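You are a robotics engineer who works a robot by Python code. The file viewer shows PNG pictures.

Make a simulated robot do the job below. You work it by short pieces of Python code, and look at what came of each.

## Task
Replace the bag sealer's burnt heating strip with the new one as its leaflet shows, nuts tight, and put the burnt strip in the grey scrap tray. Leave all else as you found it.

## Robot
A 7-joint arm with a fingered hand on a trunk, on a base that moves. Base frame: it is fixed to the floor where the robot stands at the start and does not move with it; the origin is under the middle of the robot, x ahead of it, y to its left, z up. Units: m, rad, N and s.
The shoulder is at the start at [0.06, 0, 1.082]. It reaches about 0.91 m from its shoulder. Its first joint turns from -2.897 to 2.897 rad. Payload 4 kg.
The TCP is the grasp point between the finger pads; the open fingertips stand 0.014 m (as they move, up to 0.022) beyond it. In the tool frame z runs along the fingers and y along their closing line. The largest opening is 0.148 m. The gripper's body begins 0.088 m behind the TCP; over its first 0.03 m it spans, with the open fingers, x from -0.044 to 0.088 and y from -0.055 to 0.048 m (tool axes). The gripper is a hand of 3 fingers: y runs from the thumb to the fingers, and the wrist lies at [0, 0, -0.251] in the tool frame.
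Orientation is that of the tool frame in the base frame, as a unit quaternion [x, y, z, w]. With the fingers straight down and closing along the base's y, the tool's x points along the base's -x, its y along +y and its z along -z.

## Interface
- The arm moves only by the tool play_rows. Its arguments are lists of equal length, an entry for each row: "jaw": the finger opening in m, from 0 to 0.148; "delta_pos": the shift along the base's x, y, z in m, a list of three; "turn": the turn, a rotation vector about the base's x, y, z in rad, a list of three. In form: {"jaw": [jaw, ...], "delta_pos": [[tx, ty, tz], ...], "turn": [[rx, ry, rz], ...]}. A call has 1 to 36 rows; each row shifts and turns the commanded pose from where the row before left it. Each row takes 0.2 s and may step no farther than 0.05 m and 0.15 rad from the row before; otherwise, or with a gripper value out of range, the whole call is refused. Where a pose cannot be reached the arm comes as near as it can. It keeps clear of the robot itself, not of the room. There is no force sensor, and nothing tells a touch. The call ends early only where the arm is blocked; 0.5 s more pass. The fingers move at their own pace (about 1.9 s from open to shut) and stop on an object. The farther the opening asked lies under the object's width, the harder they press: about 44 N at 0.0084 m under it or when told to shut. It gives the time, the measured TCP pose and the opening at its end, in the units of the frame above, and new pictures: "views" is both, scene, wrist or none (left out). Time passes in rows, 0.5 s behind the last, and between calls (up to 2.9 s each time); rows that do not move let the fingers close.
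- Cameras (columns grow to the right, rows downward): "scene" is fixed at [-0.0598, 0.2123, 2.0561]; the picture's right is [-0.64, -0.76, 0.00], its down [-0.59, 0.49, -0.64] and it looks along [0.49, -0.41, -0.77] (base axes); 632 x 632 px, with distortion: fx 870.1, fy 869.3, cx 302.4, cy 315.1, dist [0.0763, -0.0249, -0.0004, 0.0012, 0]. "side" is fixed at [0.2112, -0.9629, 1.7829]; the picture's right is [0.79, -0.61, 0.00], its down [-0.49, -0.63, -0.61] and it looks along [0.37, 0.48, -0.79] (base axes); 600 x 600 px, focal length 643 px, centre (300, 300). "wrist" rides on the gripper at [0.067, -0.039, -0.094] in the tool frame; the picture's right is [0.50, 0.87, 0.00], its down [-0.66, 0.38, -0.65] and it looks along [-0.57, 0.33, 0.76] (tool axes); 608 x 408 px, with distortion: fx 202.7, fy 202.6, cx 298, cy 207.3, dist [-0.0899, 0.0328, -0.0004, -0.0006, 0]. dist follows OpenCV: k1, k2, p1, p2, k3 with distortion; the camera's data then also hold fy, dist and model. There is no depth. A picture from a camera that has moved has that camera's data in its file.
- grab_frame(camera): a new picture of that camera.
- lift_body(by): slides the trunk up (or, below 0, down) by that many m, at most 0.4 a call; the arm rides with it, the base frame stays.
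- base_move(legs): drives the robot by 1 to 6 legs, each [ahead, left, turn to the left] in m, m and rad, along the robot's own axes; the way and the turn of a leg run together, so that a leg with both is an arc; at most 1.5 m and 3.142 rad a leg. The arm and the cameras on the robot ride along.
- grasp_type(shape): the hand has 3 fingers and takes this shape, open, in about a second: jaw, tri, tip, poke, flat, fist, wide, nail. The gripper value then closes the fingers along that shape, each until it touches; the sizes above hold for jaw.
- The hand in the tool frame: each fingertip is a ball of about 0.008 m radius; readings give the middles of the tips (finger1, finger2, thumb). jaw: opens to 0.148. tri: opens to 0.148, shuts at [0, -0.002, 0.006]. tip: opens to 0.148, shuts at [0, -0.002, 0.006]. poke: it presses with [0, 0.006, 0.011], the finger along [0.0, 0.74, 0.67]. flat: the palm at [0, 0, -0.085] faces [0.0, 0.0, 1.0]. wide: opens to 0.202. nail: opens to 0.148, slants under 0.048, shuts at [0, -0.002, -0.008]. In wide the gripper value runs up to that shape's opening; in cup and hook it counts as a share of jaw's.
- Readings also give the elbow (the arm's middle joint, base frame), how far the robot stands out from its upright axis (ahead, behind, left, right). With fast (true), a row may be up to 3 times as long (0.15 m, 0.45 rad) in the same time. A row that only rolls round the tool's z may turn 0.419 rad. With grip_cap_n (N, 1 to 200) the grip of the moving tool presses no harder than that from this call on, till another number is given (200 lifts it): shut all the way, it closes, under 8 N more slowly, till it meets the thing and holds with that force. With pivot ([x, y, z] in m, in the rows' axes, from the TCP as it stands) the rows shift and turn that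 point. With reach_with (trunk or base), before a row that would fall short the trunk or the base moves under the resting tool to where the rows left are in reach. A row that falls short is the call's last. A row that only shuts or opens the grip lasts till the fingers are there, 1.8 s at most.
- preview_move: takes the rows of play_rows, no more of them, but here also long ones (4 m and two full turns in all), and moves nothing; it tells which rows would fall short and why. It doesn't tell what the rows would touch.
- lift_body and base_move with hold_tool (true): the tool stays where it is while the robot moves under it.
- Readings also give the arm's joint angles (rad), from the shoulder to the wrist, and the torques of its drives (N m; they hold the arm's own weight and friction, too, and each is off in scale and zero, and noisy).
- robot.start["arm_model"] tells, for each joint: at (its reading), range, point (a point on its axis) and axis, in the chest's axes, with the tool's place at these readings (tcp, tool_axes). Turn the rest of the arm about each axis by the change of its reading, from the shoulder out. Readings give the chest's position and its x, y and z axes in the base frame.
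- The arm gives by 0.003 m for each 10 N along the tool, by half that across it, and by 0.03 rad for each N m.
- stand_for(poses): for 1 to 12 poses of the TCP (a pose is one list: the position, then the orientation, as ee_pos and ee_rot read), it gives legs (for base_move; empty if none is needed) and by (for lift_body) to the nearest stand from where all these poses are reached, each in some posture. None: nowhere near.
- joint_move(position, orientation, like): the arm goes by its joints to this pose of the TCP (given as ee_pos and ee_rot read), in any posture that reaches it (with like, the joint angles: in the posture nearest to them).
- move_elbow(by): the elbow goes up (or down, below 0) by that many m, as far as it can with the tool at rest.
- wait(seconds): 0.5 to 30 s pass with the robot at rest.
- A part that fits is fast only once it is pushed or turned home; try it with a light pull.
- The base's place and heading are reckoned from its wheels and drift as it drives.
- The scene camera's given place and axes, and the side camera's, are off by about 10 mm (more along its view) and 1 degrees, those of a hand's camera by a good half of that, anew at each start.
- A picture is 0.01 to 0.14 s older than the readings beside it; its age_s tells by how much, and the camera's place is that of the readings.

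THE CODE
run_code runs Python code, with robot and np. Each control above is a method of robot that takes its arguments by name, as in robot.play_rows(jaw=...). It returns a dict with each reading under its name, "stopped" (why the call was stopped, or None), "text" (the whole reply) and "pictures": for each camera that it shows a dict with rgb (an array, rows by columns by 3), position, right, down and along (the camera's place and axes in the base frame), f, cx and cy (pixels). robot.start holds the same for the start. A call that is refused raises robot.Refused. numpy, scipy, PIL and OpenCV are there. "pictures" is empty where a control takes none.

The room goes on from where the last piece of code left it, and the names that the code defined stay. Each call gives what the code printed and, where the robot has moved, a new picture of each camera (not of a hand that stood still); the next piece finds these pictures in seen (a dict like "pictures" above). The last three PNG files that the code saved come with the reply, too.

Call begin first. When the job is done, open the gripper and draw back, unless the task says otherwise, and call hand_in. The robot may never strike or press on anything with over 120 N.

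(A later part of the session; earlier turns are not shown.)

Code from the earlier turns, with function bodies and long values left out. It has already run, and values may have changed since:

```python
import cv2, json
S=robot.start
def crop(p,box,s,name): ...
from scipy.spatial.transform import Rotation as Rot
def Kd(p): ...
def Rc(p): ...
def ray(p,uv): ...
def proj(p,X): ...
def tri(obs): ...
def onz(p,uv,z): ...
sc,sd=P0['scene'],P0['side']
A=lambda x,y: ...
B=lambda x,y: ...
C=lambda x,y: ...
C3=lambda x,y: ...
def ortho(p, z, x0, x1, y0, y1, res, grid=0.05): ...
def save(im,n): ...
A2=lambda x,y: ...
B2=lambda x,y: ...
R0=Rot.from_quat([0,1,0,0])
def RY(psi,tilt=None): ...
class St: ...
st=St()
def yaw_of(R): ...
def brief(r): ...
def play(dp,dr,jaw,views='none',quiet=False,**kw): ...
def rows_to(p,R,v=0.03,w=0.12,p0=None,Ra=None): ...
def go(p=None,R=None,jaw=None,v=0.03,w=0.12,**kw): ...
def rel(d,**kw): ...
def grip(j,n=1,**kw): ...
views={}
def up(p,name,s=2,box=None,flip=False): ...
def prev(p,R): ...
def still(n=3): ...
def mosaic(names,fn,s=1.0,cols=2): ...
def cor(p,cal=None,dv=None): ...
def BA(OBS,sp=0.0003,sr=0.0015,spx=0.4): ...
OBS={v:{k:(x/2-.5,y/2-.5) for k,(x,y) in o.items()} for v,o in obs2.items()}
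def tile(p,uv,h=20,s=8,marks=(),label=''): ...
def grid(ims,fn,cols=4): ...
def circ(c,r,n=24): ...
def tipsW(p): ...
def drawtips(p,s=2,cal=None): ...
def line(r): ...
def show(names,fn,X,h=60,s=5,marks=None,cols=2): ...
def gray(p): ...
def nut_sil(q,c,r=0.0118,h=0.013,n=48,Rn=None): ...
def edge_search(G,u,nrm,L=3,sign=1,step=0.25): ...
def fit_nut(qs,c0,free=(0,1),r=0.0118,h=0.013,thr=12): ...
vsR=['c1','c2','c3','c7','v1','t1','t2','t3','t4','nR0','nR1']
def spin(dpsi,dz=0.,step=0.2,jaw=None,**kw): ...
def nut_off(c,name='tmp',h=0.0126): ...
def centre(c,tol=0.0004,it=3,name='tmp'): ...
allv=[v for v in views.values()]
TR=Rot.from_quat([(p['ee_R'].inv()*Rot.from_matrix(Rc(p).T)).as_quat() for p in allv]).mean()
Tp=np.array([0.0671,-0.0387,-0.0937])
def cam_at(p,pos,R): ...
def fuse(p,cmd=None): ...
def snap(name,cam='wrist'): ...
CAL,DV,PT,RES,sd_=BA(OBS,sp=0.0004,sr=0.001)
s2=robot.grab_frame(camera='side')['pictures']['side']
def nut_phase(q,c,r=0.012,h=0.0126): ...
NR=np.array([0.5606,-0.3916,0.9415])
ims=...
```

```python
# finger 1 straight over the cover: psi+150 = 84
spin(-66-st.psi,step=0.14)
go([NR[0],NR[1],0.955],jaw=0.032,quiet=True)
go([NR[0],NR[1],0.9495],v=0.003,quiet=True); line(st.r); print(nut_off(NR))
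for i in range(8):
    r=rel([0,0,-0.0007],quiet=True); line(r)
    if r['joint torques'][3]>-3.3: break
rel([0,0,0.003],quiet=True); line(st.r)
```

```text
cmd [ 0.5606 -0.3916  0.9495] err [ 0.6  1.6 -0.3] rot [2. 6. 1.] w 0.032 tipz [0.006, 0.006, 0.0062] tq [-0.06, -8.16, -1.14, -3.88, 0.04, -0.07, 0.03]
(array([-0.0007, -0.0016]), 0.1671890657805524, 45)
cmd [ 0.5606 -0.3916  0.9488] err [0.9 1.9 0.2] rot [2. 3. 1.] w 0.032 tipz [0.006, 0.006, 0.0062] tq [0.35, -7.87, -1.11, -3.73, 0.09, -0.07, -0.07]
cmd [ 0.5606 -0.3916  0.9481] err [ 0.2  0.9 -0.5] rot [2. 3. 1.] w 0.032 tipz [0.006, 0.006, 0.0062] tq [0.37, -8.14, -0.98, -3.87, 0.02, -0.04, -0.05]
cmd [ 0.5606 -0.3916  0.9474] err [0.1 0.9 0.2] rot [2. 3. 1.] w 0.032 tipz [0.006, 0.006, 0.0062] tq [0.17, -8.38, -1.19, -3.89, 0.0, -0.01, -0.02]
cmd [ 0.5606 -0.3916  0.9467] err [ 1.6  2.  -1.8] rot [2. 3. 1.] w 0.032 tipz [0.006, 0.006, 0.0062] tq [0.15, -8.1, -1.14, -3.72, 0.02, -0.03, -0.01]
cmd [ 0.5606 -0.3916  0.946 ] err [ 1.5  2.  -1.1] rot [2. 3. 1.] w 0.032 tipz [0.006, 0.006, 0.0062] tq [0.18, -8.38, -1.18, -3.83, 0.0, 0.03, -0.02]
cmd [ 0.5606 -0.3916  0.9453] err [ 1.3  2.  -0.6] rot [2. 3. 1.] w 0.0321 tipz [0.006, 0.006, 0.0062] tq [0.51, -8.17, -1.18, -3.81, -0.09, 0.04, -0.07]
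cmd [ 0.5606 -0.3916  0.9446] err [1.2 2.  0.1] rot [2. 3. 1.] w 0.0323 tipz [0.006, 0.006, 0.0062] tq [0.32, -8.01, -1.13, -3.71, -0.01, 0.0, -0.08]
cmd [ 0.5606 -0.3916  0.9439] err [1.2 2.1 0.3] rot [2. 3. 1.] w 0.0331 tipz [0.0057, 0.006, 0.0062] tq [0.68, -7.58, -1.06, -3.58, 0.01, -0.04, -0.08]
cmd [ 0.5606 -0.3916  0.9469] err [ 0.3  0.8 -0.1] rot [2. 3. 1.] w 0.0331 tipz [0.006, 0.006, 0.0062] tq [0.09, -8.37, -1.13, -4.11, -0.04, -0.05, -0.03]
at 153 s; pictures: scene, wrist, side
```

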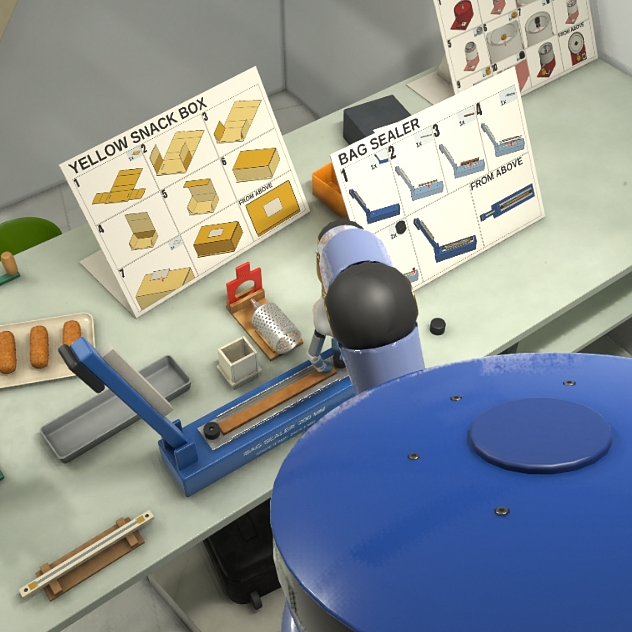

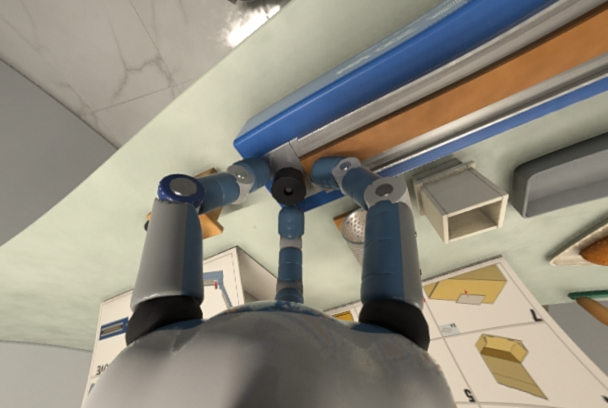

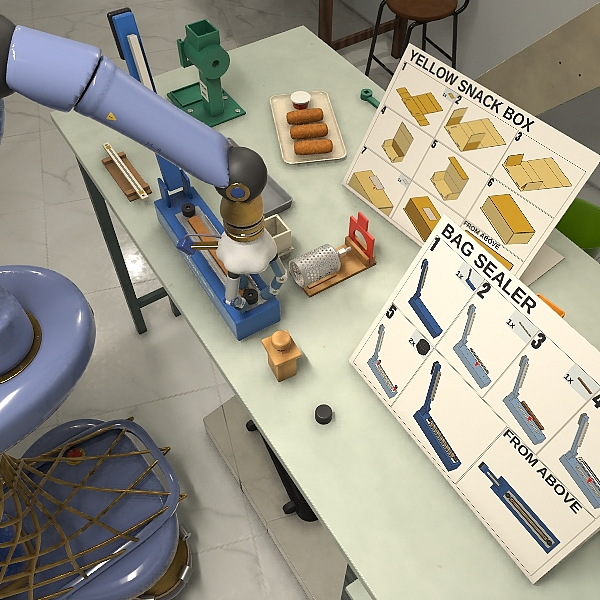

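```python
go([st.p[0],st.p[1],0.948],jaw=0.036,quiet=True)
spin(-170-st.psi,step=0.2); brief(st.r)
go([st.p[0],st.p[1],0.9457],quiet=True)
centre(NR); line(st.r)
grip(0.0,1,quiet=True,grip_cap_n=8); still(2); line(st.r); print(st.r['fingertips']); print(nut_off(NR,'u0'))
def side(r): return np.hypot(r['joint torques'][4],r['joint torques'][5])/0.25
for i in range(6):
    r=spin(20,step=0.2); line(r)
    if side(r)>4 or r['grip_width']<0.018: break
print(st.r['fingertips'],st.r['joint angles']); print(nut_off(NR,'u1'))
show(['u0','u1'],'a.png',NR,60,5)
```

```text
t 156.5 pos [0.5615, -0.3897, 0.9483] yaw -170.2 zax [ 0.0015  0.0062 -1.    ] w 0.0363 q [-0.248, 0.532, -0.913, 1.913, 0.524, 0.956, 0.487] stop None
  off [-1.37 -1.66] res 0.19 n 47 cmd [ 0.5606 -0.3916  0.9457]
  off [-0.47 -0.36] res 0.18 n 50 cmd [ 0.5592 -0.3933  0.9457]
  off [0.02 0.32] res 0.18 n 49 cmd [ 0.5588 -0.3936  0.9457]
cmd [ 0.5588 -0.3936  0.9457] err [1.1 0.4 0.2] rot [ 8. -3. -0.] w 0.0363 tipz [0.006, 0.0064, 0.0053] tq [0.34, -7.85, -2.2, -3.55, 0.06, -0.04, -0.05]
cmd [ 0.5588 -0.3936  0.9457] err [1.1 0.5 0.1] rot [ 8. -3. -0.] w 0.02 tipz [0.0053, 0.0058, 0.0067] tq [0.37, -7.99, -2.29, -3.75, -0.03, -0.09, -0.04]
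[[0.0157, 0.0089, 0.0053], [-0.0145, 0.0072, 0.0058], [0.0002, -0.0173, 0.0067]]
(array([0.0003, 0.0006]), 0.29640780166882175, 39)
cmd [ 0.5588 -0.3936  0.9457] err [ 1.2  0.8 -0.1] rot [ 6. -0.  2.] w 0.02 tipz [0.0062, 0.0048, 0.0067] tq [0.93, -7.64, -2.0, -2.45, -0.52, 0.62, -0.14]
cmd [ 0.5588 -0.3936  0.9457] err [1.6 0.7 0. ] rot [ 4. -3. -2.] w 0.0202 tipz [0.0061, 0.0048, 0.0067] tq [0.54, -8.34, -1.63, -3.04, -0.29, 0.62, -0.1]
cmd [ 0.5588 -0.3936  0.9457] err [1.9 1.7 1.4] rot [ 3. -5. -2.] w 0.0202 tipz [0.0061, 0.0048, 0.0067] tq [0.5, -7.83, -1.3, -2.51, -0.32, 0.72, -0.07]
cmd [ 0.5588 -0.3936  0.9457] err [2.2 1.9 1.7] rot [-3. -0. -1.] w 0.0203 tipz [0.0061, 0.0048, 0.0067] tq [0.87, -7.82, -1.84, -2.55, -0.72, 0.78, -0.13]
[[0.0154, 0.009, 0.0061], [-0.0148, 0.0095, 0.0048], [0.0002, -0.0173, 0.0067]] [-0.012, 0.433, -0.593, 1.92, 0.309, 0.88, -0.735]
(array([ 0.0004, -0.0002]), 0.41427145402059284, 40)
at 163 s; pictures: scene, wrist, side, a.png
```

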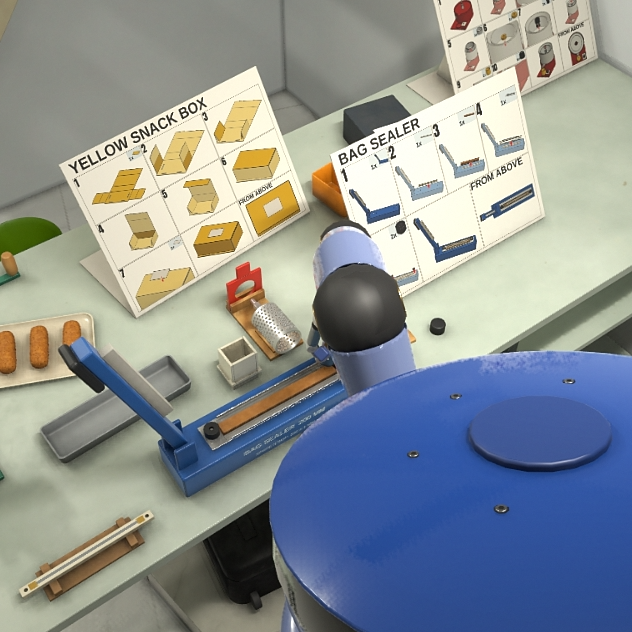

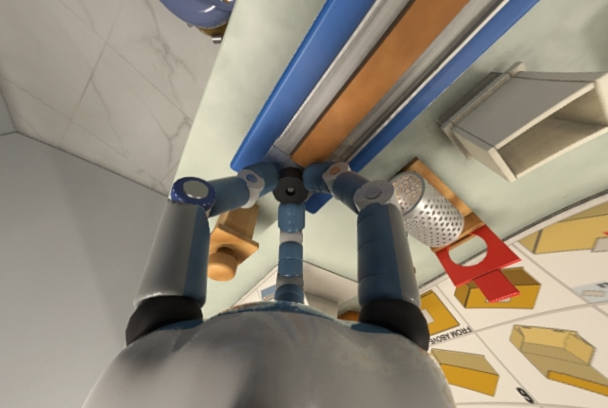

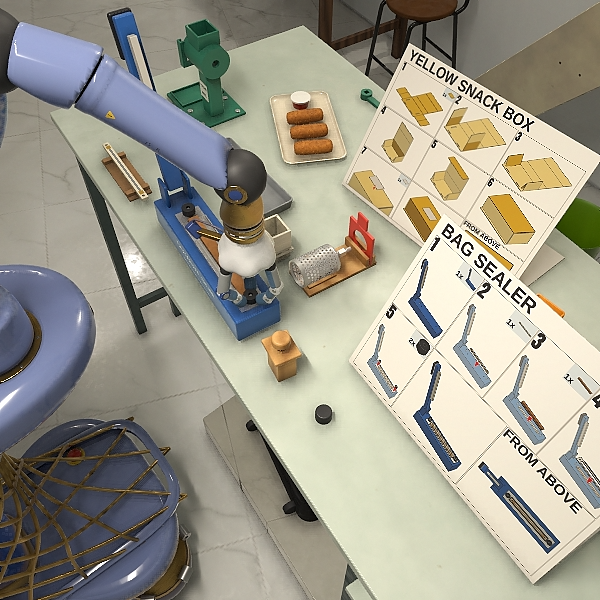

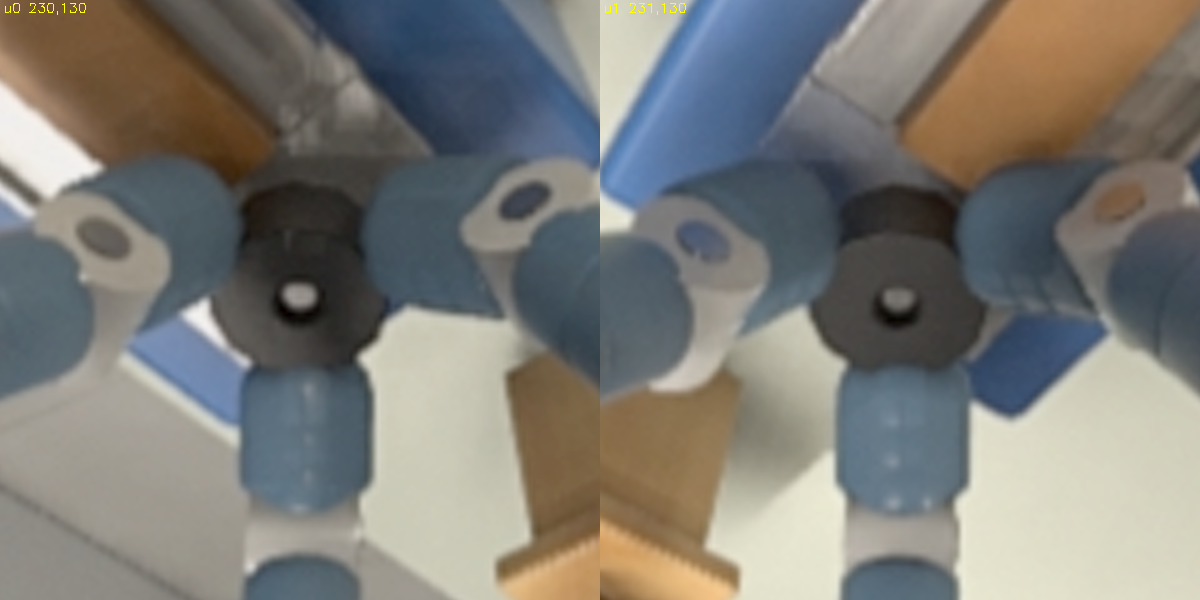

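```python
AM=S['arm_model']
def fk(q):
    P=np.array(AM['point'],float);Ax=np.array(AM['axis'],float);Ax/=np.linalg.norm(Ax,axis=1)[:,None];t=np.array(AM['tcp'],float);T=np.array(AM['tool_axes'],float)
    for i in range(7):
        R=Rot.from_rotvec(Ax[i]*(q[i]-AM['at'][i]))
        if i<6:
            P[i+1:]=P[i]+R.apply(P[i+1:]-P[i]);Ax[i+1:]=R.apply(Ax[i+1:])
        t=P[i]+R.apply(t-P[i]);T=R.apply(T)
    return P,Ax,t,T
def force(r):
    P,Ax,t,T=fk(r['joint angles']); tq=np.array(r['joint torques'])-np.array([0,0,0,0,0.01,-0.02,-0.04]); c=t+0.006*T[2]
    J=np.array([np.r_[np.cross(Ax[i],c-P[i])[:2],Ax[i][2]] for i in (4,5,6)])
    return np.linalg.solve(J,-tq[4:7])   # outside force x,y on the tool and torque about z
print(force(st.r), fk(st.r['joint angles'])[2]+st.r['chest position'])
def line(r):
    print('psi %.0f'%st.psi,'cmd',st.p,'err',np.round((np.array(r['ee_pos'])-st.p)*1000,1),'w',r['grip_width'],'tipz',[t[2] for t in r['fingertips']],'F',np.round(force(r),2),'t2,t4',r['joint torques'][1],r['joint torques'][3])
def turn(total,dz=0.,chunk=30,k=0.00022,wmin=0.018,tmax=0.35,verbose=True):
    n=int(np.ceil(abs(total)/chunk))
    for i in range(n):
        F=force(st.r); d=np.clip(F[:2]*k,-0.001,0.001) if np.hypot(*F[:2])>0.8 else np.zeros(2)
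        a=total/n; m=int(np.ceil(abs(np.radians(a))/0.14))
        r=play([np.r_[d,dz/n]/m]*m,[np.array([0,0,np.radians(a)/m])]*m,[st.jaw]*m,quiet=True); st.psi+=a
        F=force(r)
        if verbose: line(r)
        if np.hypot(*F[:2])>7 or r['grip_width']<wmin or abs(F[2])>tmax:
            print('halt'); 
            if not verbose: line(r)
            return False
    return True
turn(110,0.0004)
print(nut_off(NR,'u1'))
show(['u0','u1'],'a.png',NR,30,10)
```

```text
[ 4.5951  0.4196 -0.0901] [ 0.5603 -0.3921  0.9456]
psi -62 cmd [ 0.5598 -0.3935  0.9458] err [ 2.4 -0.2 -0.9] w 0.0202 tipz [0.0064, 0.0048, 0.0067] F [2.61 1.84 0.01] t2,t4 -8.46 -4.07
psi -35 cmd [ 0.5603 -0.3931  0.9459] err [ 0.6  1.1 -0.1] w 0.0202 tipz [0.0062, 0.0048, 0.0067] F [ 3.18  2.54 -0.05] t2,t4 -8.51 -3.97
psi -8 cmd [ 0.561  -0.3926  0.946 ] err [-0.   2.2 -1.1] w 0.0198 tipz [0.0062, 0.0059, 0.0067] F [-1.46  3.06 -0.02] t2,t4 -8.89 -5.28
psi 20 cmd [ 0.5607 -0.3919  0.9461] err [-0.6  1.6 -0.7] w 0.0197 tipz [0.0059, 0.0059, 0.0067] F [-1.24  0.97 -0.  ] t2,t4 -9.17 -4.73
(array([-0.0002, -0.0009]), 0.22603599869158755, 35)
at 168 s; pictures: scene, wrist, side, a.png
```

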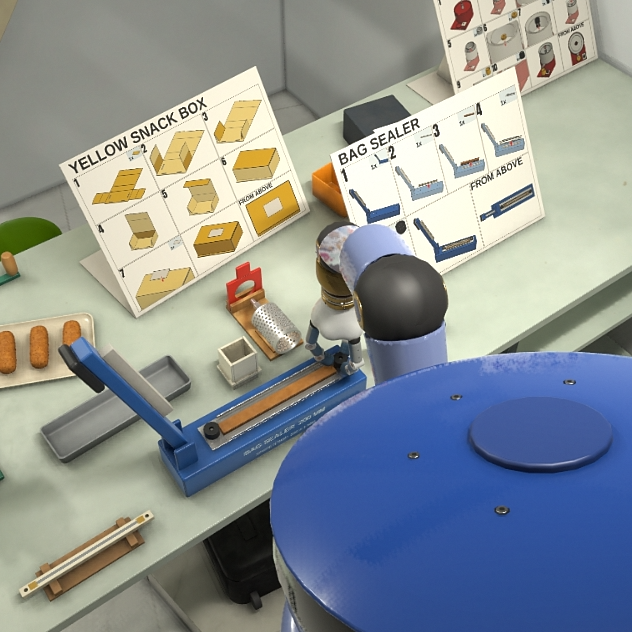

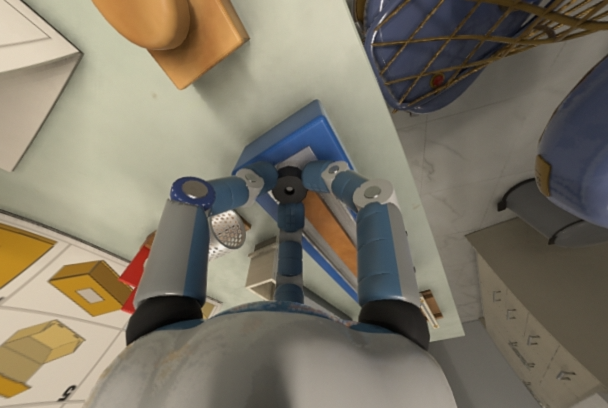

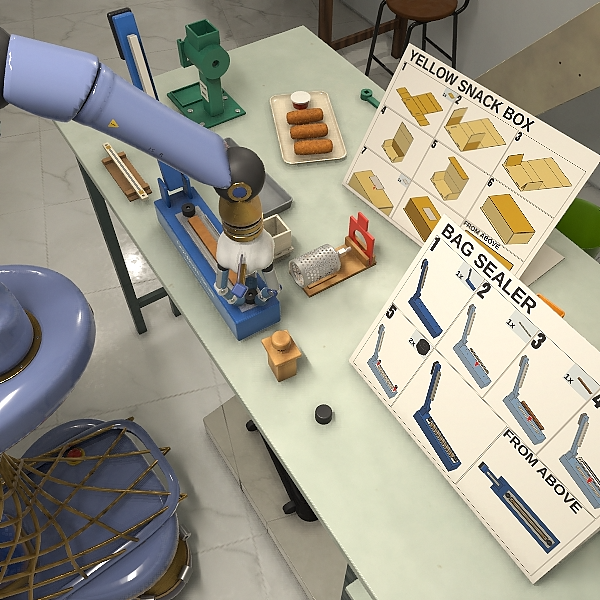

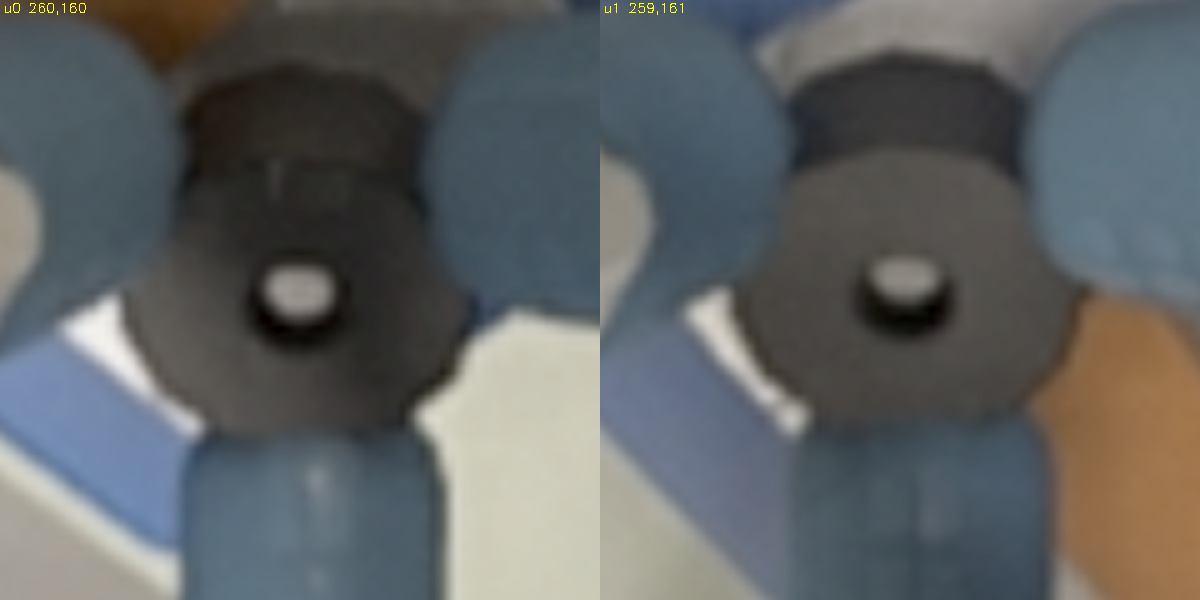

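```python
def nut_px(name):
    p=snap(name); q=cor(cam_at(p,np.zeros(3),R0)); x,m,n=fit_nut([q],np.array([0,0,-0.004]),r=0.012,h=0.0126)
    return proj(q,x[:3])[0],x[:2]*1000,n
def pull(d=0.002):
    a=nut_px('p0'); line(st.r); rel([0,0,d],quiet=True); b=nut_px('p1'); line(st.r); print('pull: px',a[0],b[0],'dv %.2f'%(b[0][1]-a[0][1])); return b[0][1]-a[0][1]
def regrip(psi,z,c,cap=8,op=0.034):
    grip(op,1,quiet=True,grip_cap_n=cap)
    go([st.p[0],st.p[1],max(z,0.9468)],quiet=True)
    spin(psi-st.psi,step=0.25)
    go([st.p[0],st.p[1],z],quiet=True)
    centre(c,tol=0.0005,name='pre')
    grip(0.0,1,quiet=True,grip_cap_n=cap); line(st.r)
dv=pull()
turned={'R':17+190}
NR[2]=0.9421
regrip(-190,0.9458,NR)
turn(210,0.0006); turned['R']+=210
dv=pull()
show(['p0','p1'],'a.png',NR,30,10)
```

```text
psi 20 cmd [ 0.5607 -0.3919  0.9461] err [-0.6  1.6 -0.7] w 0.0197 tipz [0.0059, 0.0059, 0.0067] F [-1.24  0.97 -0.  ] t2,t4 -9.17 -4.73
psi 20 cmd [ 0.5607 -0.3919  0.9481] err [-0.7  1.7 -2.3] w 0.0198 tipz [0.0059, 0.0059, 0.0067] F [-1.27  0.91 -0.02] t2,t4 -9.82 -5.01
pull: px [289.1765 190.5608] [289.155  190.4795] dv -0.08
  off [-1.31 -0.58] res 0.20 n 43 cmd [ 0.5607 -0.3919  0.9458]
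  off [-0.41 -0.98] res 0.27 n 46 cmd [ 0.5594 -0.3925  0.9458]
  off [0.6 0.2] res 0.25 n 46 cmd [ 0.559  -0.3934  0.9458]
psi -190 cmd [ 0.5596 -0.3932  0.9458] err [ 0.8  1.6 -0.3] w 0.0205 tipz [0.005, 0.0054, 0.0058] F [-0.75  2.24  0.02] t2,t4 -8.03 -4.01
psi -160 cmd [ 0.5594 -0.3927  0.9459] err [ 0.9  1.2 -0.4] w 0.0199 tipz [0.005, 0.0054, 0.0058] F [-1.01  0.44 -0.01] t2,t4 -7.88 -4.09
psi -130 cmd [ 0.5592 -0.3927  0.946 ] err [0.6 1.1 0.6] w 0.0193 tipz [0.005, 0.0064, 0.0059] F [0.12 0.49 0.01] t2,t4 -7.49 -3.9
psi -100 cmd [ 0.5592 -0.3927  0.9461] err [ 0.2 -0.1 -0.3] w 0.0194 tipz [0.005, 0.0061, 0.0059] F [ 1.02  0.37 -0.03] t2,t4 -7.88 -3.79
psi -70 cmd [ 0.5594 -0.3926  0.9461] err [ 0.9 -1.6 -0.4] w 0.0198 tipz [0.005, 0.0054, 0.0059] F [ 0.53  0.2  -0.02] t2,t4 -8.19 -3.72
psi -40 cmd [ 0.5594 -0.3926  0.9462] err [ 1.3 -1.5 -0.8] w 0.0213 tipz [0.0048, 0.0048, 0.0059] F [ 0.68  0.01 -0.03] t2,t4 -8.39 -3.65
psi -10 cmd [ 0.5594 -0.3926  0.9463] err [ 0.9  0.6 -2.5] w 0.0197 tipz [0.0053, 0.0058, 0.0059] F [ 2.92 -1.65 -0.01] t2,t4 -7.87 -2.95
psi 20 cmd [ 0.5601 -0.3929  0.9464] err [ 1.5  2.2 -1. ] w 0.0199 tipz [0.0053, 0.006, 0.0059] F [ 2.3   0.08 -0.05] t2,t4 -8.31 -2.89
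psi 20 cmd [ 0.5601 -0.3929  0.9464] err [ 1.5  2.2 -1. ] w 0.0199 tipz [0.0053, 0.006, 0.0059] F [ 2.3   0.08 -0.05] t2,t4 -8.31 -2.89
psi 20 cmd [ 0.5601 -0.3929  0.9484] err [ 1.5  1.9 -2.8] w 0.0198 tipz [0.0053, 0.006, 0.0059] F [ 2.04  1.25 -0.08] t2,t4 -8.5 -3.85
pull: px [291.6182 192.6359] [291.6459 192.7101] dv 0.07
at 185 s; pictures: scene, wrist, side, a.png
```

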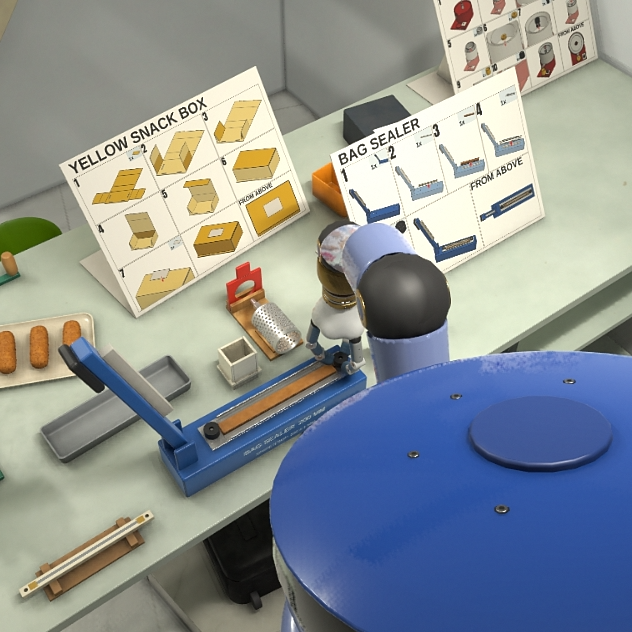

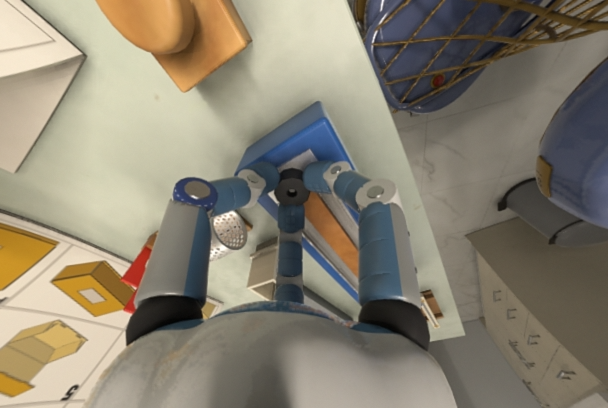

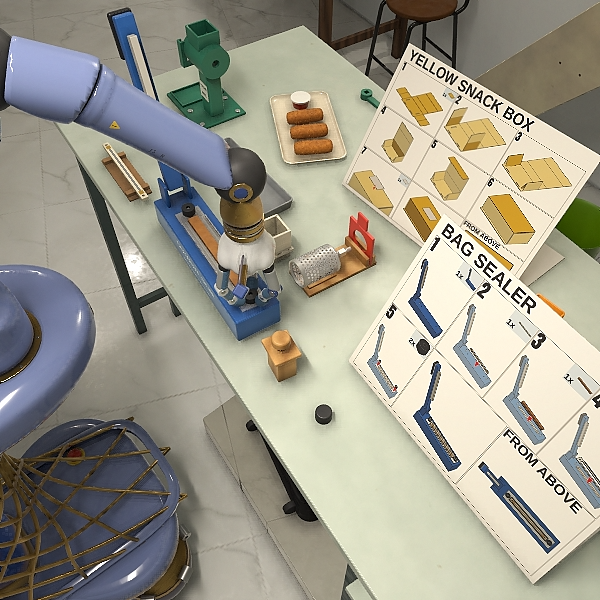

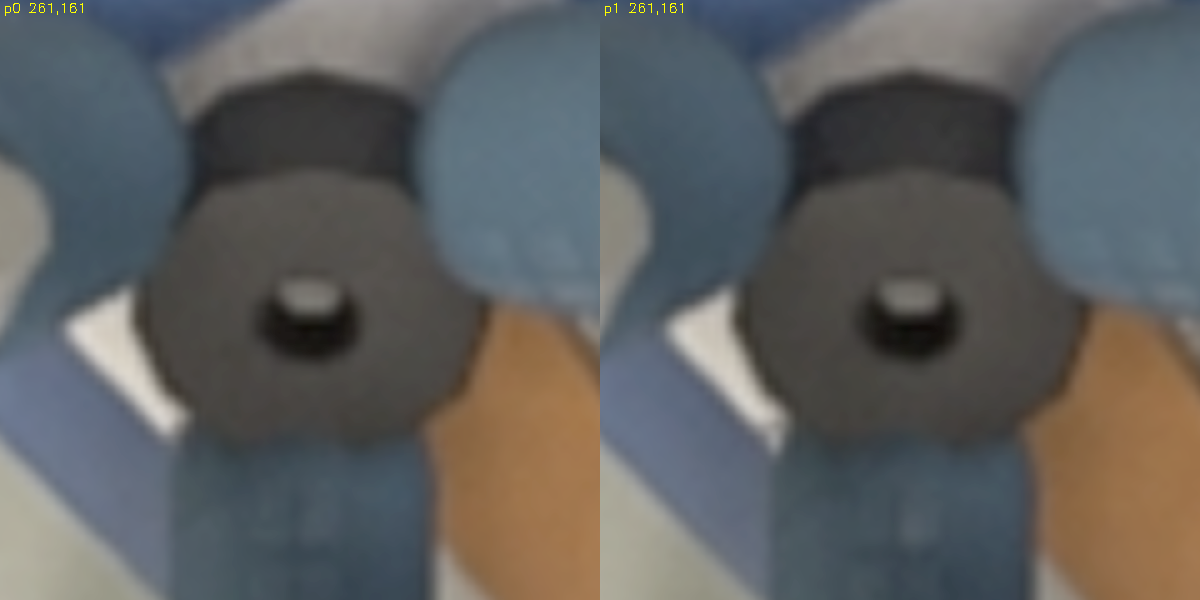

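```python
def pull(d=0.003):
    z0=st.r['ee_pos'][2]; a=nut_px('p0'); rel([0,0,d],quiet=True); b=nut_px('p1'); line(st.r)
    dz=views['p1']['raw'][0][2]+views['p1']['raw'][1][2]-views['p0']['raw'][0][2]-views['p0']['raw'][1][2]
    print('pull: px',a[0],b[0],'hand rose %.1f mm'%(dz*500)); return dz/2
ims=[]
for k in range(2):
    NR[2]+=0.001
    regrip(-190,NR[2]+0.003,NR)
    ok=turn(210,0.0009,verbose=False); turned['R']+=210; line(st.r)
    dz=pull()
    ims+=[tile(views[n],(291,191),30,8,label=n) for n in ('p0','p1')]
    if not ok or dz>0.002: break
grid(ims,'a.png',2); print(turned)
```

```text
off [ 4.69 -2.32] res 0.58 n 26 cmd [ 0.5601 -0.3929  0.9461]
psi -190 cmd [ 0.5601 -0.3929  0.9461] err [-0.7  0.2 -1. ] w 0.0121 tipz [0.0059, 0.0039, 0.0063] F [-5.75  0.33  0.07] t2,t4 -8.3 -5.52
halt
psi -160 cmd [ 0.5591 -0.3929  0.9462] err [ 0.6 -3.1 -0.3] w 0.0114 tipz [0.0059, 0.0039, 0.0046] F [ -1.74 -11.95  -0.26] t2,t4 -8.8 -3.38
psi -160 cmd [ 0.5591 -0.3929  0.9462] err [ 0.6 -3.1 -0.3] w 0.0114 tipz [0.0059, 0.0039, 0.0046] F [ -1.74 -11.95  -0.26] t2,t4 -8.8 -3.38
psi -160 cmd [ 0.5591 -0.3929  0.9492] err [-0.2 -3.4 -3.6] w 0.0109 tipz [0.0057, 0.0041, 0.0046] F [ -0.77 -11.96  -0.22] t2,t4 -9.3 -4.06
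pull: px [288.1008 199.1301] [288.9951 198.4249] hand rose 0.8 mm
{'R': 627}
at 194 s; pictures: scene, wrist, side, a.png
```

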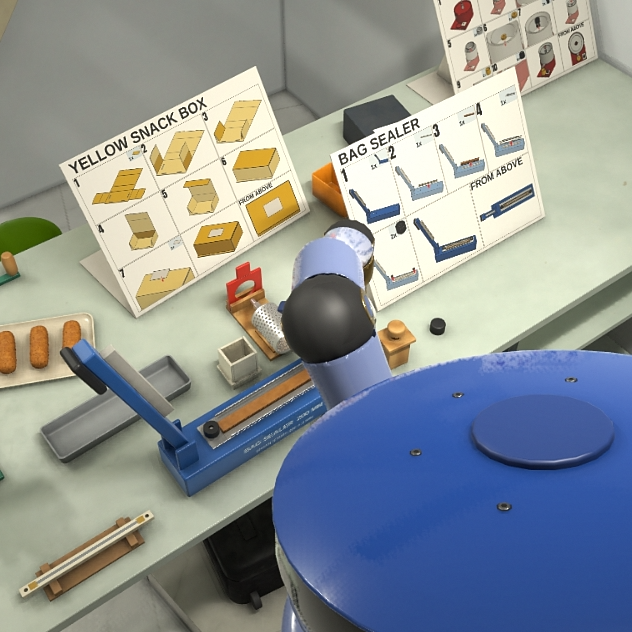

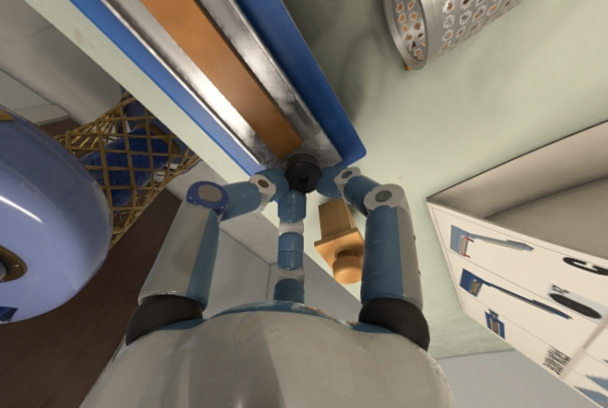

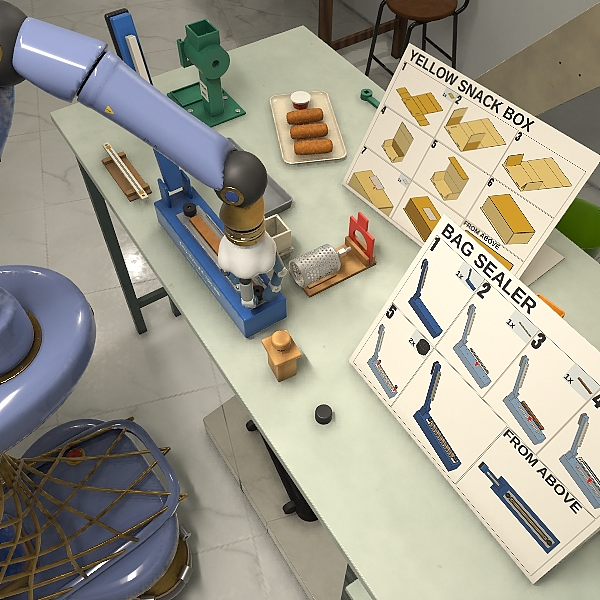

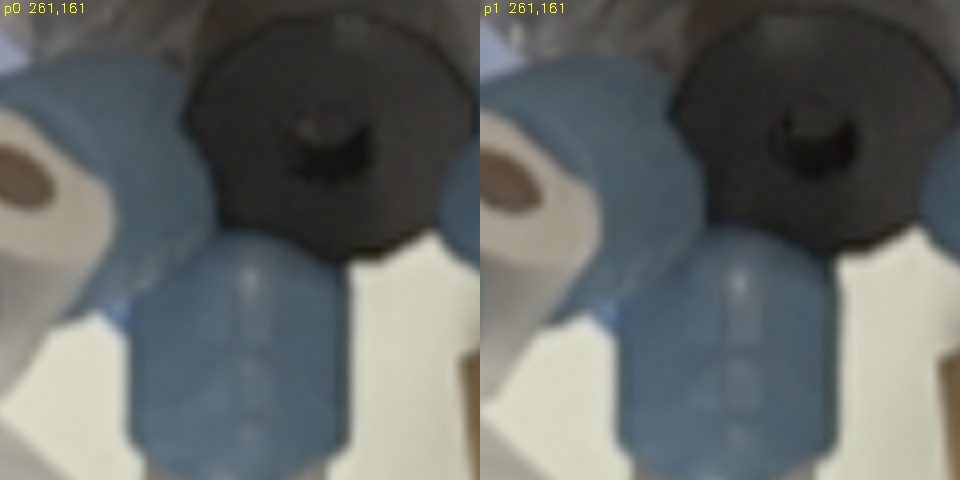

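```python
grip(0.042,1,quiet=True); line(st.r)
go([st.p[0]+0.004,st.p[1],0.968],v=0.008,quiet=True); line(st.r); snap('r0')
save(ortho(cor(views['r0']),0.9435,0.52,0.62,-0.44,-0.33,0.0002,0.01),'a.png')
up(views['pre'],'b.png',2)
```

```text
psi -160 cmd [ 0.5591 -0.3929  0.9492] err [-0.3  1.4 -1.8] w 0.0431 tipz [0.0063, 0.0054, 0.0062] F [ 0.42 -0.41 -0.01] t2,t4 -7.7 -3.71
psi -160 cmd [ 0.5631 -0.3929  0.968 ] err [ 0.2  1.3 -1.4] w 0.0413 tipz [0.0064, 0.0054, 0.0062] F [ 0.07 -0.15  0.02] t2,t4 -7.3 -4.17
at 197 s; pictures: scene, wrist, side, a.png, b.png
```

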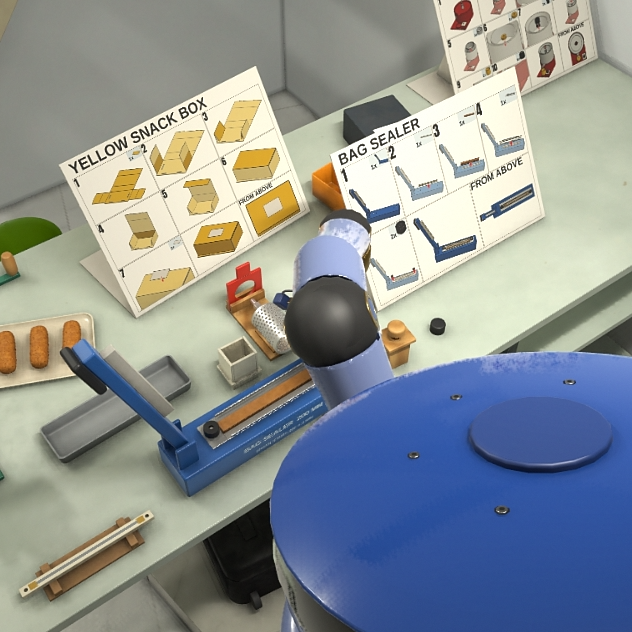

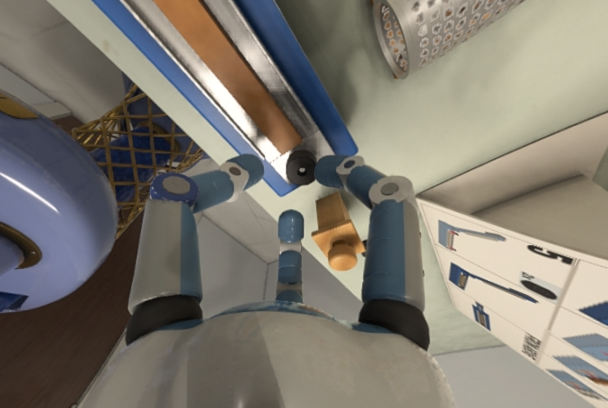

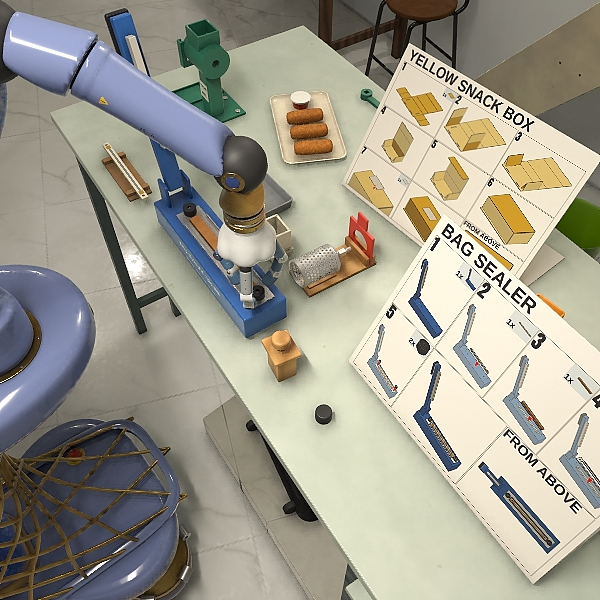

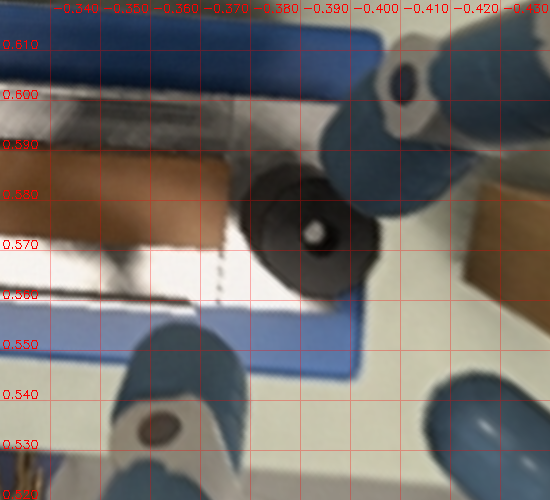

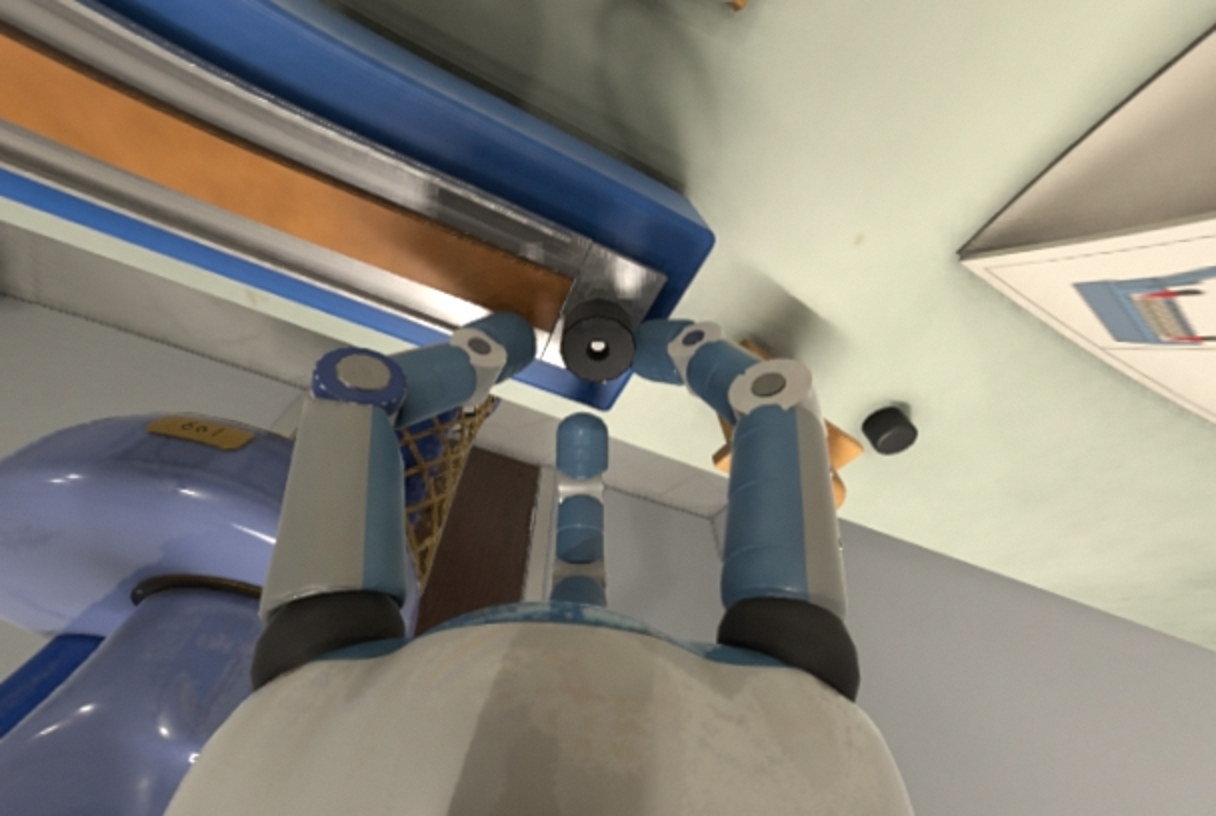

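```python
turned['R']=417
def centre(c,tol=0.0005,it=4,name='pre',gain=0.85):
    for i in range(it):
        p=snap(name); q=cor(p); x,m,n=fit_nut([q],c,r=0.012,h=0.0126)
        d=x[:2]-(p['ee_pos']+p['ee_R'].apply([0,0,0.006]))[:2]
        if n<30 or m>0.45 or np.linalg.norm(x[:2]-c[:2])>0.004: raise RuntimeError('bad nut fit %s %s %s %s'%(x,d,m,n))
        if np.linalg.norm(d)<tol: break
        if i<it-1: rel([gain*d[0],gain*d[1],0],quiet=True)
    c[:2]=0.5*c[:2]+0.5*x[:2]
    print('  centred: off',np.round(d*1000,2),'nut',x[:3],'cmd',st.p)
    if np.linalg.norm(d)>0.0015: raise RuntimeError('not centred')
def regrip(psi,z,c,cap=8,op=0.04):
    if abs(st.jaw-op)>0.004: grip(op,1,quiet=True,grip_cap_n=cap)
    go([st.p[0],st.p[1],max(st.p[2],c[2]+0.022)],v=0.012,quiet=True)
    go([c[0],c[1],c[2]+0.022],quiet=True)
    if abs(psi-st.psi)>0.01: spin(psi-st.psi,step=0.2)
    centre(c,tol=0.0015,it=3)
    go([st.p[0],st.p[1],z],v=0.006,quiet=True)
    centre(c)
    grip(0.0,1,quiet=True,grip_cap_n=cap); line(st.r)
    if not 0.0185<st.r['grip_width']<0.0235 or np.hypot(*force(st.r)[:2])>5: raise RuntimeError('bad grip')
NR=np.array([0.573,-0.3935,0.9432])
regrip(-190,0.947,NR)
ok=turn(210,0.0009,verbose=True); turned['R']+=210
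if ok: pull()
grid([tile(views[n],(291,191),30,8,label=n) for n in ('p0','p1')],'a.png',2)
```

```text
centred: off [-0.28 -0.45] nut [ 0.5732 -0.3936  0.9432] cmd [ 0.573  -0.3935  0.9652]
  centred: off [0.17 0.13] nut [ 0.5731 -0.393   0.9432] cmd [ 0.573  -0.3935  0.947 ]
psi -190 cmd [ 0.573  -0.3935  0.947 ] err [ 0.1  0.2 -1.4] w 0.0193 tipz [0.006, 0.0056, 0.0059] F [ 0.14  1.2  -0.05] t2,t4 -7.85 -3.55
psi -160 cmd [ 0.573  -0.3932  0.9471] err [ 0.6  0.2 -1.6] w 0.0193 tipz [0.0062, 0.0062, 0.0059] F [-1.26  1.33 -0.06] t2,t4 -7.98 -4.44
psi -130 cmd [ 0.5728 -0.3929  0.9473] err [ 0.   0.1 -1.7] w 0.0189 tipz [0.0062, 0.0053, 0.0059] F [-0.04 -0.37 -0.03] t2,t4 -8.4 -3.79
psi -100 cmd [ 0.5728 -0.3929  0.9474] err [ 0.3  0.8 -2.3] w 0.0192 tipz [0.0062, 0.0053, 0.0059] F [-0.68  0.47 -0.02] t2,t4 -8.55 -4.0
psi -70 cmd [ 0.5726 -0.3928  0.9475] err [ 0.9  0.8 -2.6] w 0.0193 tipz [0.0049, 0.0061, 0.0063] F [-3.27 -1.91 -0.06] t2,t4 -8.33 -4.69
psi -40 cmd [ 0.5719 -0.3933  0.9476] err [ 0.9  0.8 -2.6] w 0.0198 tipz [0.0049, 0.0061, 0.006] F [-1.   -1.21  0.  ] t2,t4 -8.67 -3.99
psi -10 cmd [ 0.5717 -0.3935  0.9478] err [-0.3  0.  -1.4] w 0.0203 tipz [0.0049, 0.0061, 0.0058] F [ 1.32 -1.27  0.01] t2,t4 -8.53 -2.95
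psi 20 cmd [ 0.572  -0.3938  0.9479] err [ 0.1 -0.1 -2.6] w 0.0194 tipz [0.0049, 0.0043, 0.0062] F [ 0.26 -0.42 -0.07] t2,t4 -7.72 -3.15
psi 20 cmd [ 0.572  -0.3938  0.9509] err [ 1.6  0.2 -4.5] w 0.0186 tipz [0.0067, 0.0065, 0.0062] F [-1.23 -1.44  0.01] t2,t4 -9.74 -4.78
pull: px [290.1682 194.2239] [290.6041 193.2759] hand rose 0.8 mm
at 211 s; pictures: scene, wrist, side, a.png
```

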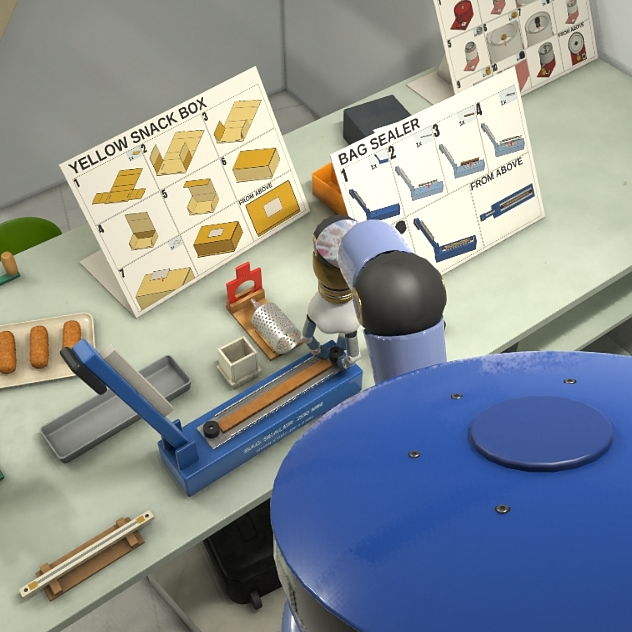

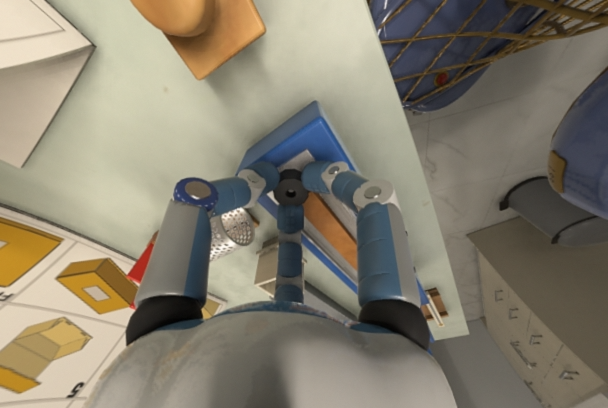

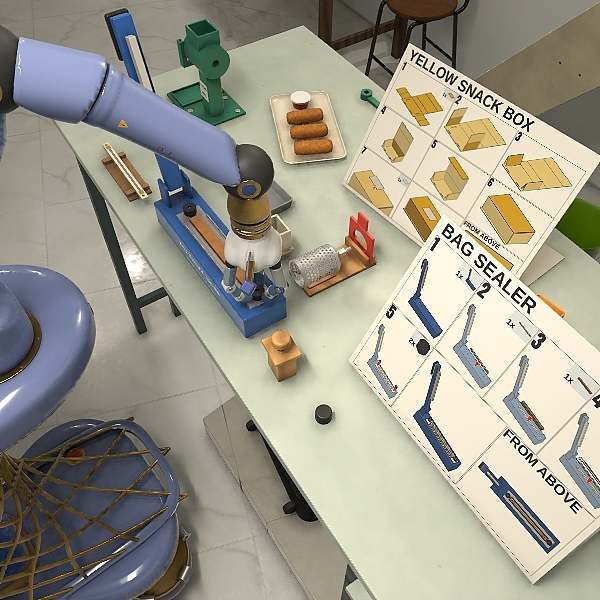

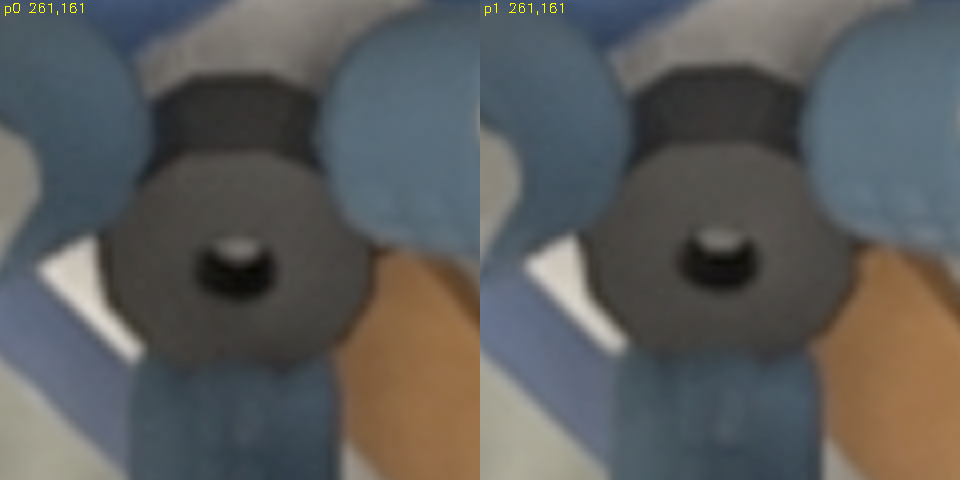

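```python
ims=[]
for k in range(3):
    NR[2]+=0.0009
    regrip(-190,NR[2]+0.0035,NR)
    ok=turn(210,0.0009,verbose=False); turned['R']+=210; line(st.r)
    if not ok: break
    dz=pull()
    ims+=[tile(views[n],(291,191),30,6,label=n) for n in ('p0','p1')]
    if dz>0.0017: break
grid(ims,'a.png',2); print(turned)
```

```text
centred: off [-0.81 -0.99] nut [ 0.5722 -0.394   0.9441] cmd [ 0.5731 -0.3933  0.9661]
  centred: off [-0.18 -0.26] nut [ 0.5719 -0.3942  0.9441] cmd [ 0.5717 -0.3945  0.9476]
psi -190 cmd [ 0.5717 -0.3945  0.9476] err [ 0.4  0.4 -2.3] w 0.0196 tipz [0.006, 0.0056, 0.0059] F [-0.82  0.16  0.02] t2,t4 -8.38 -4.1
halt
psi -40 cmd [ 0.5729 -0.3949  0.9482] err [ 4.4  2.1 -2.2] w 0.0192 tipz [0.0052, 0.0055, 0.0055] F [ 6.78  3.52 -0.06] t2,t4 -8.46 -2.41
psi -40 cmd [ 0.5729 -0.3949  0.9482] err [ 4.4  2.1 -2.2] w 0.0192 tipz [0.0052, 0.0055, 0.0055] F [ 6.78  3.52 -0.06] t2,t4 -8.46 -2.41
Traceback (most recent call last):
  File "code34", line 11, in <module>
    grid(ims,'a.png',2); print(turned)
    ~~~~^^^^^^^^^^^^^^^
  File "code15", line 26, in grid
    save(np.vstack([np.hstack(ims[i:i+cols]) for i in range(0,len(ims),cols)]),fn)
         ~~~~~~~~~^^^^^^^^^^^^^^^^^^^^^^^^^^^^^^^^^^^^^^^^^^^^^^^^^^^^^^^^^^^^
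ValueError: need at least one array to concatenate
at 227 s; pictures: scene, wrist, side
```

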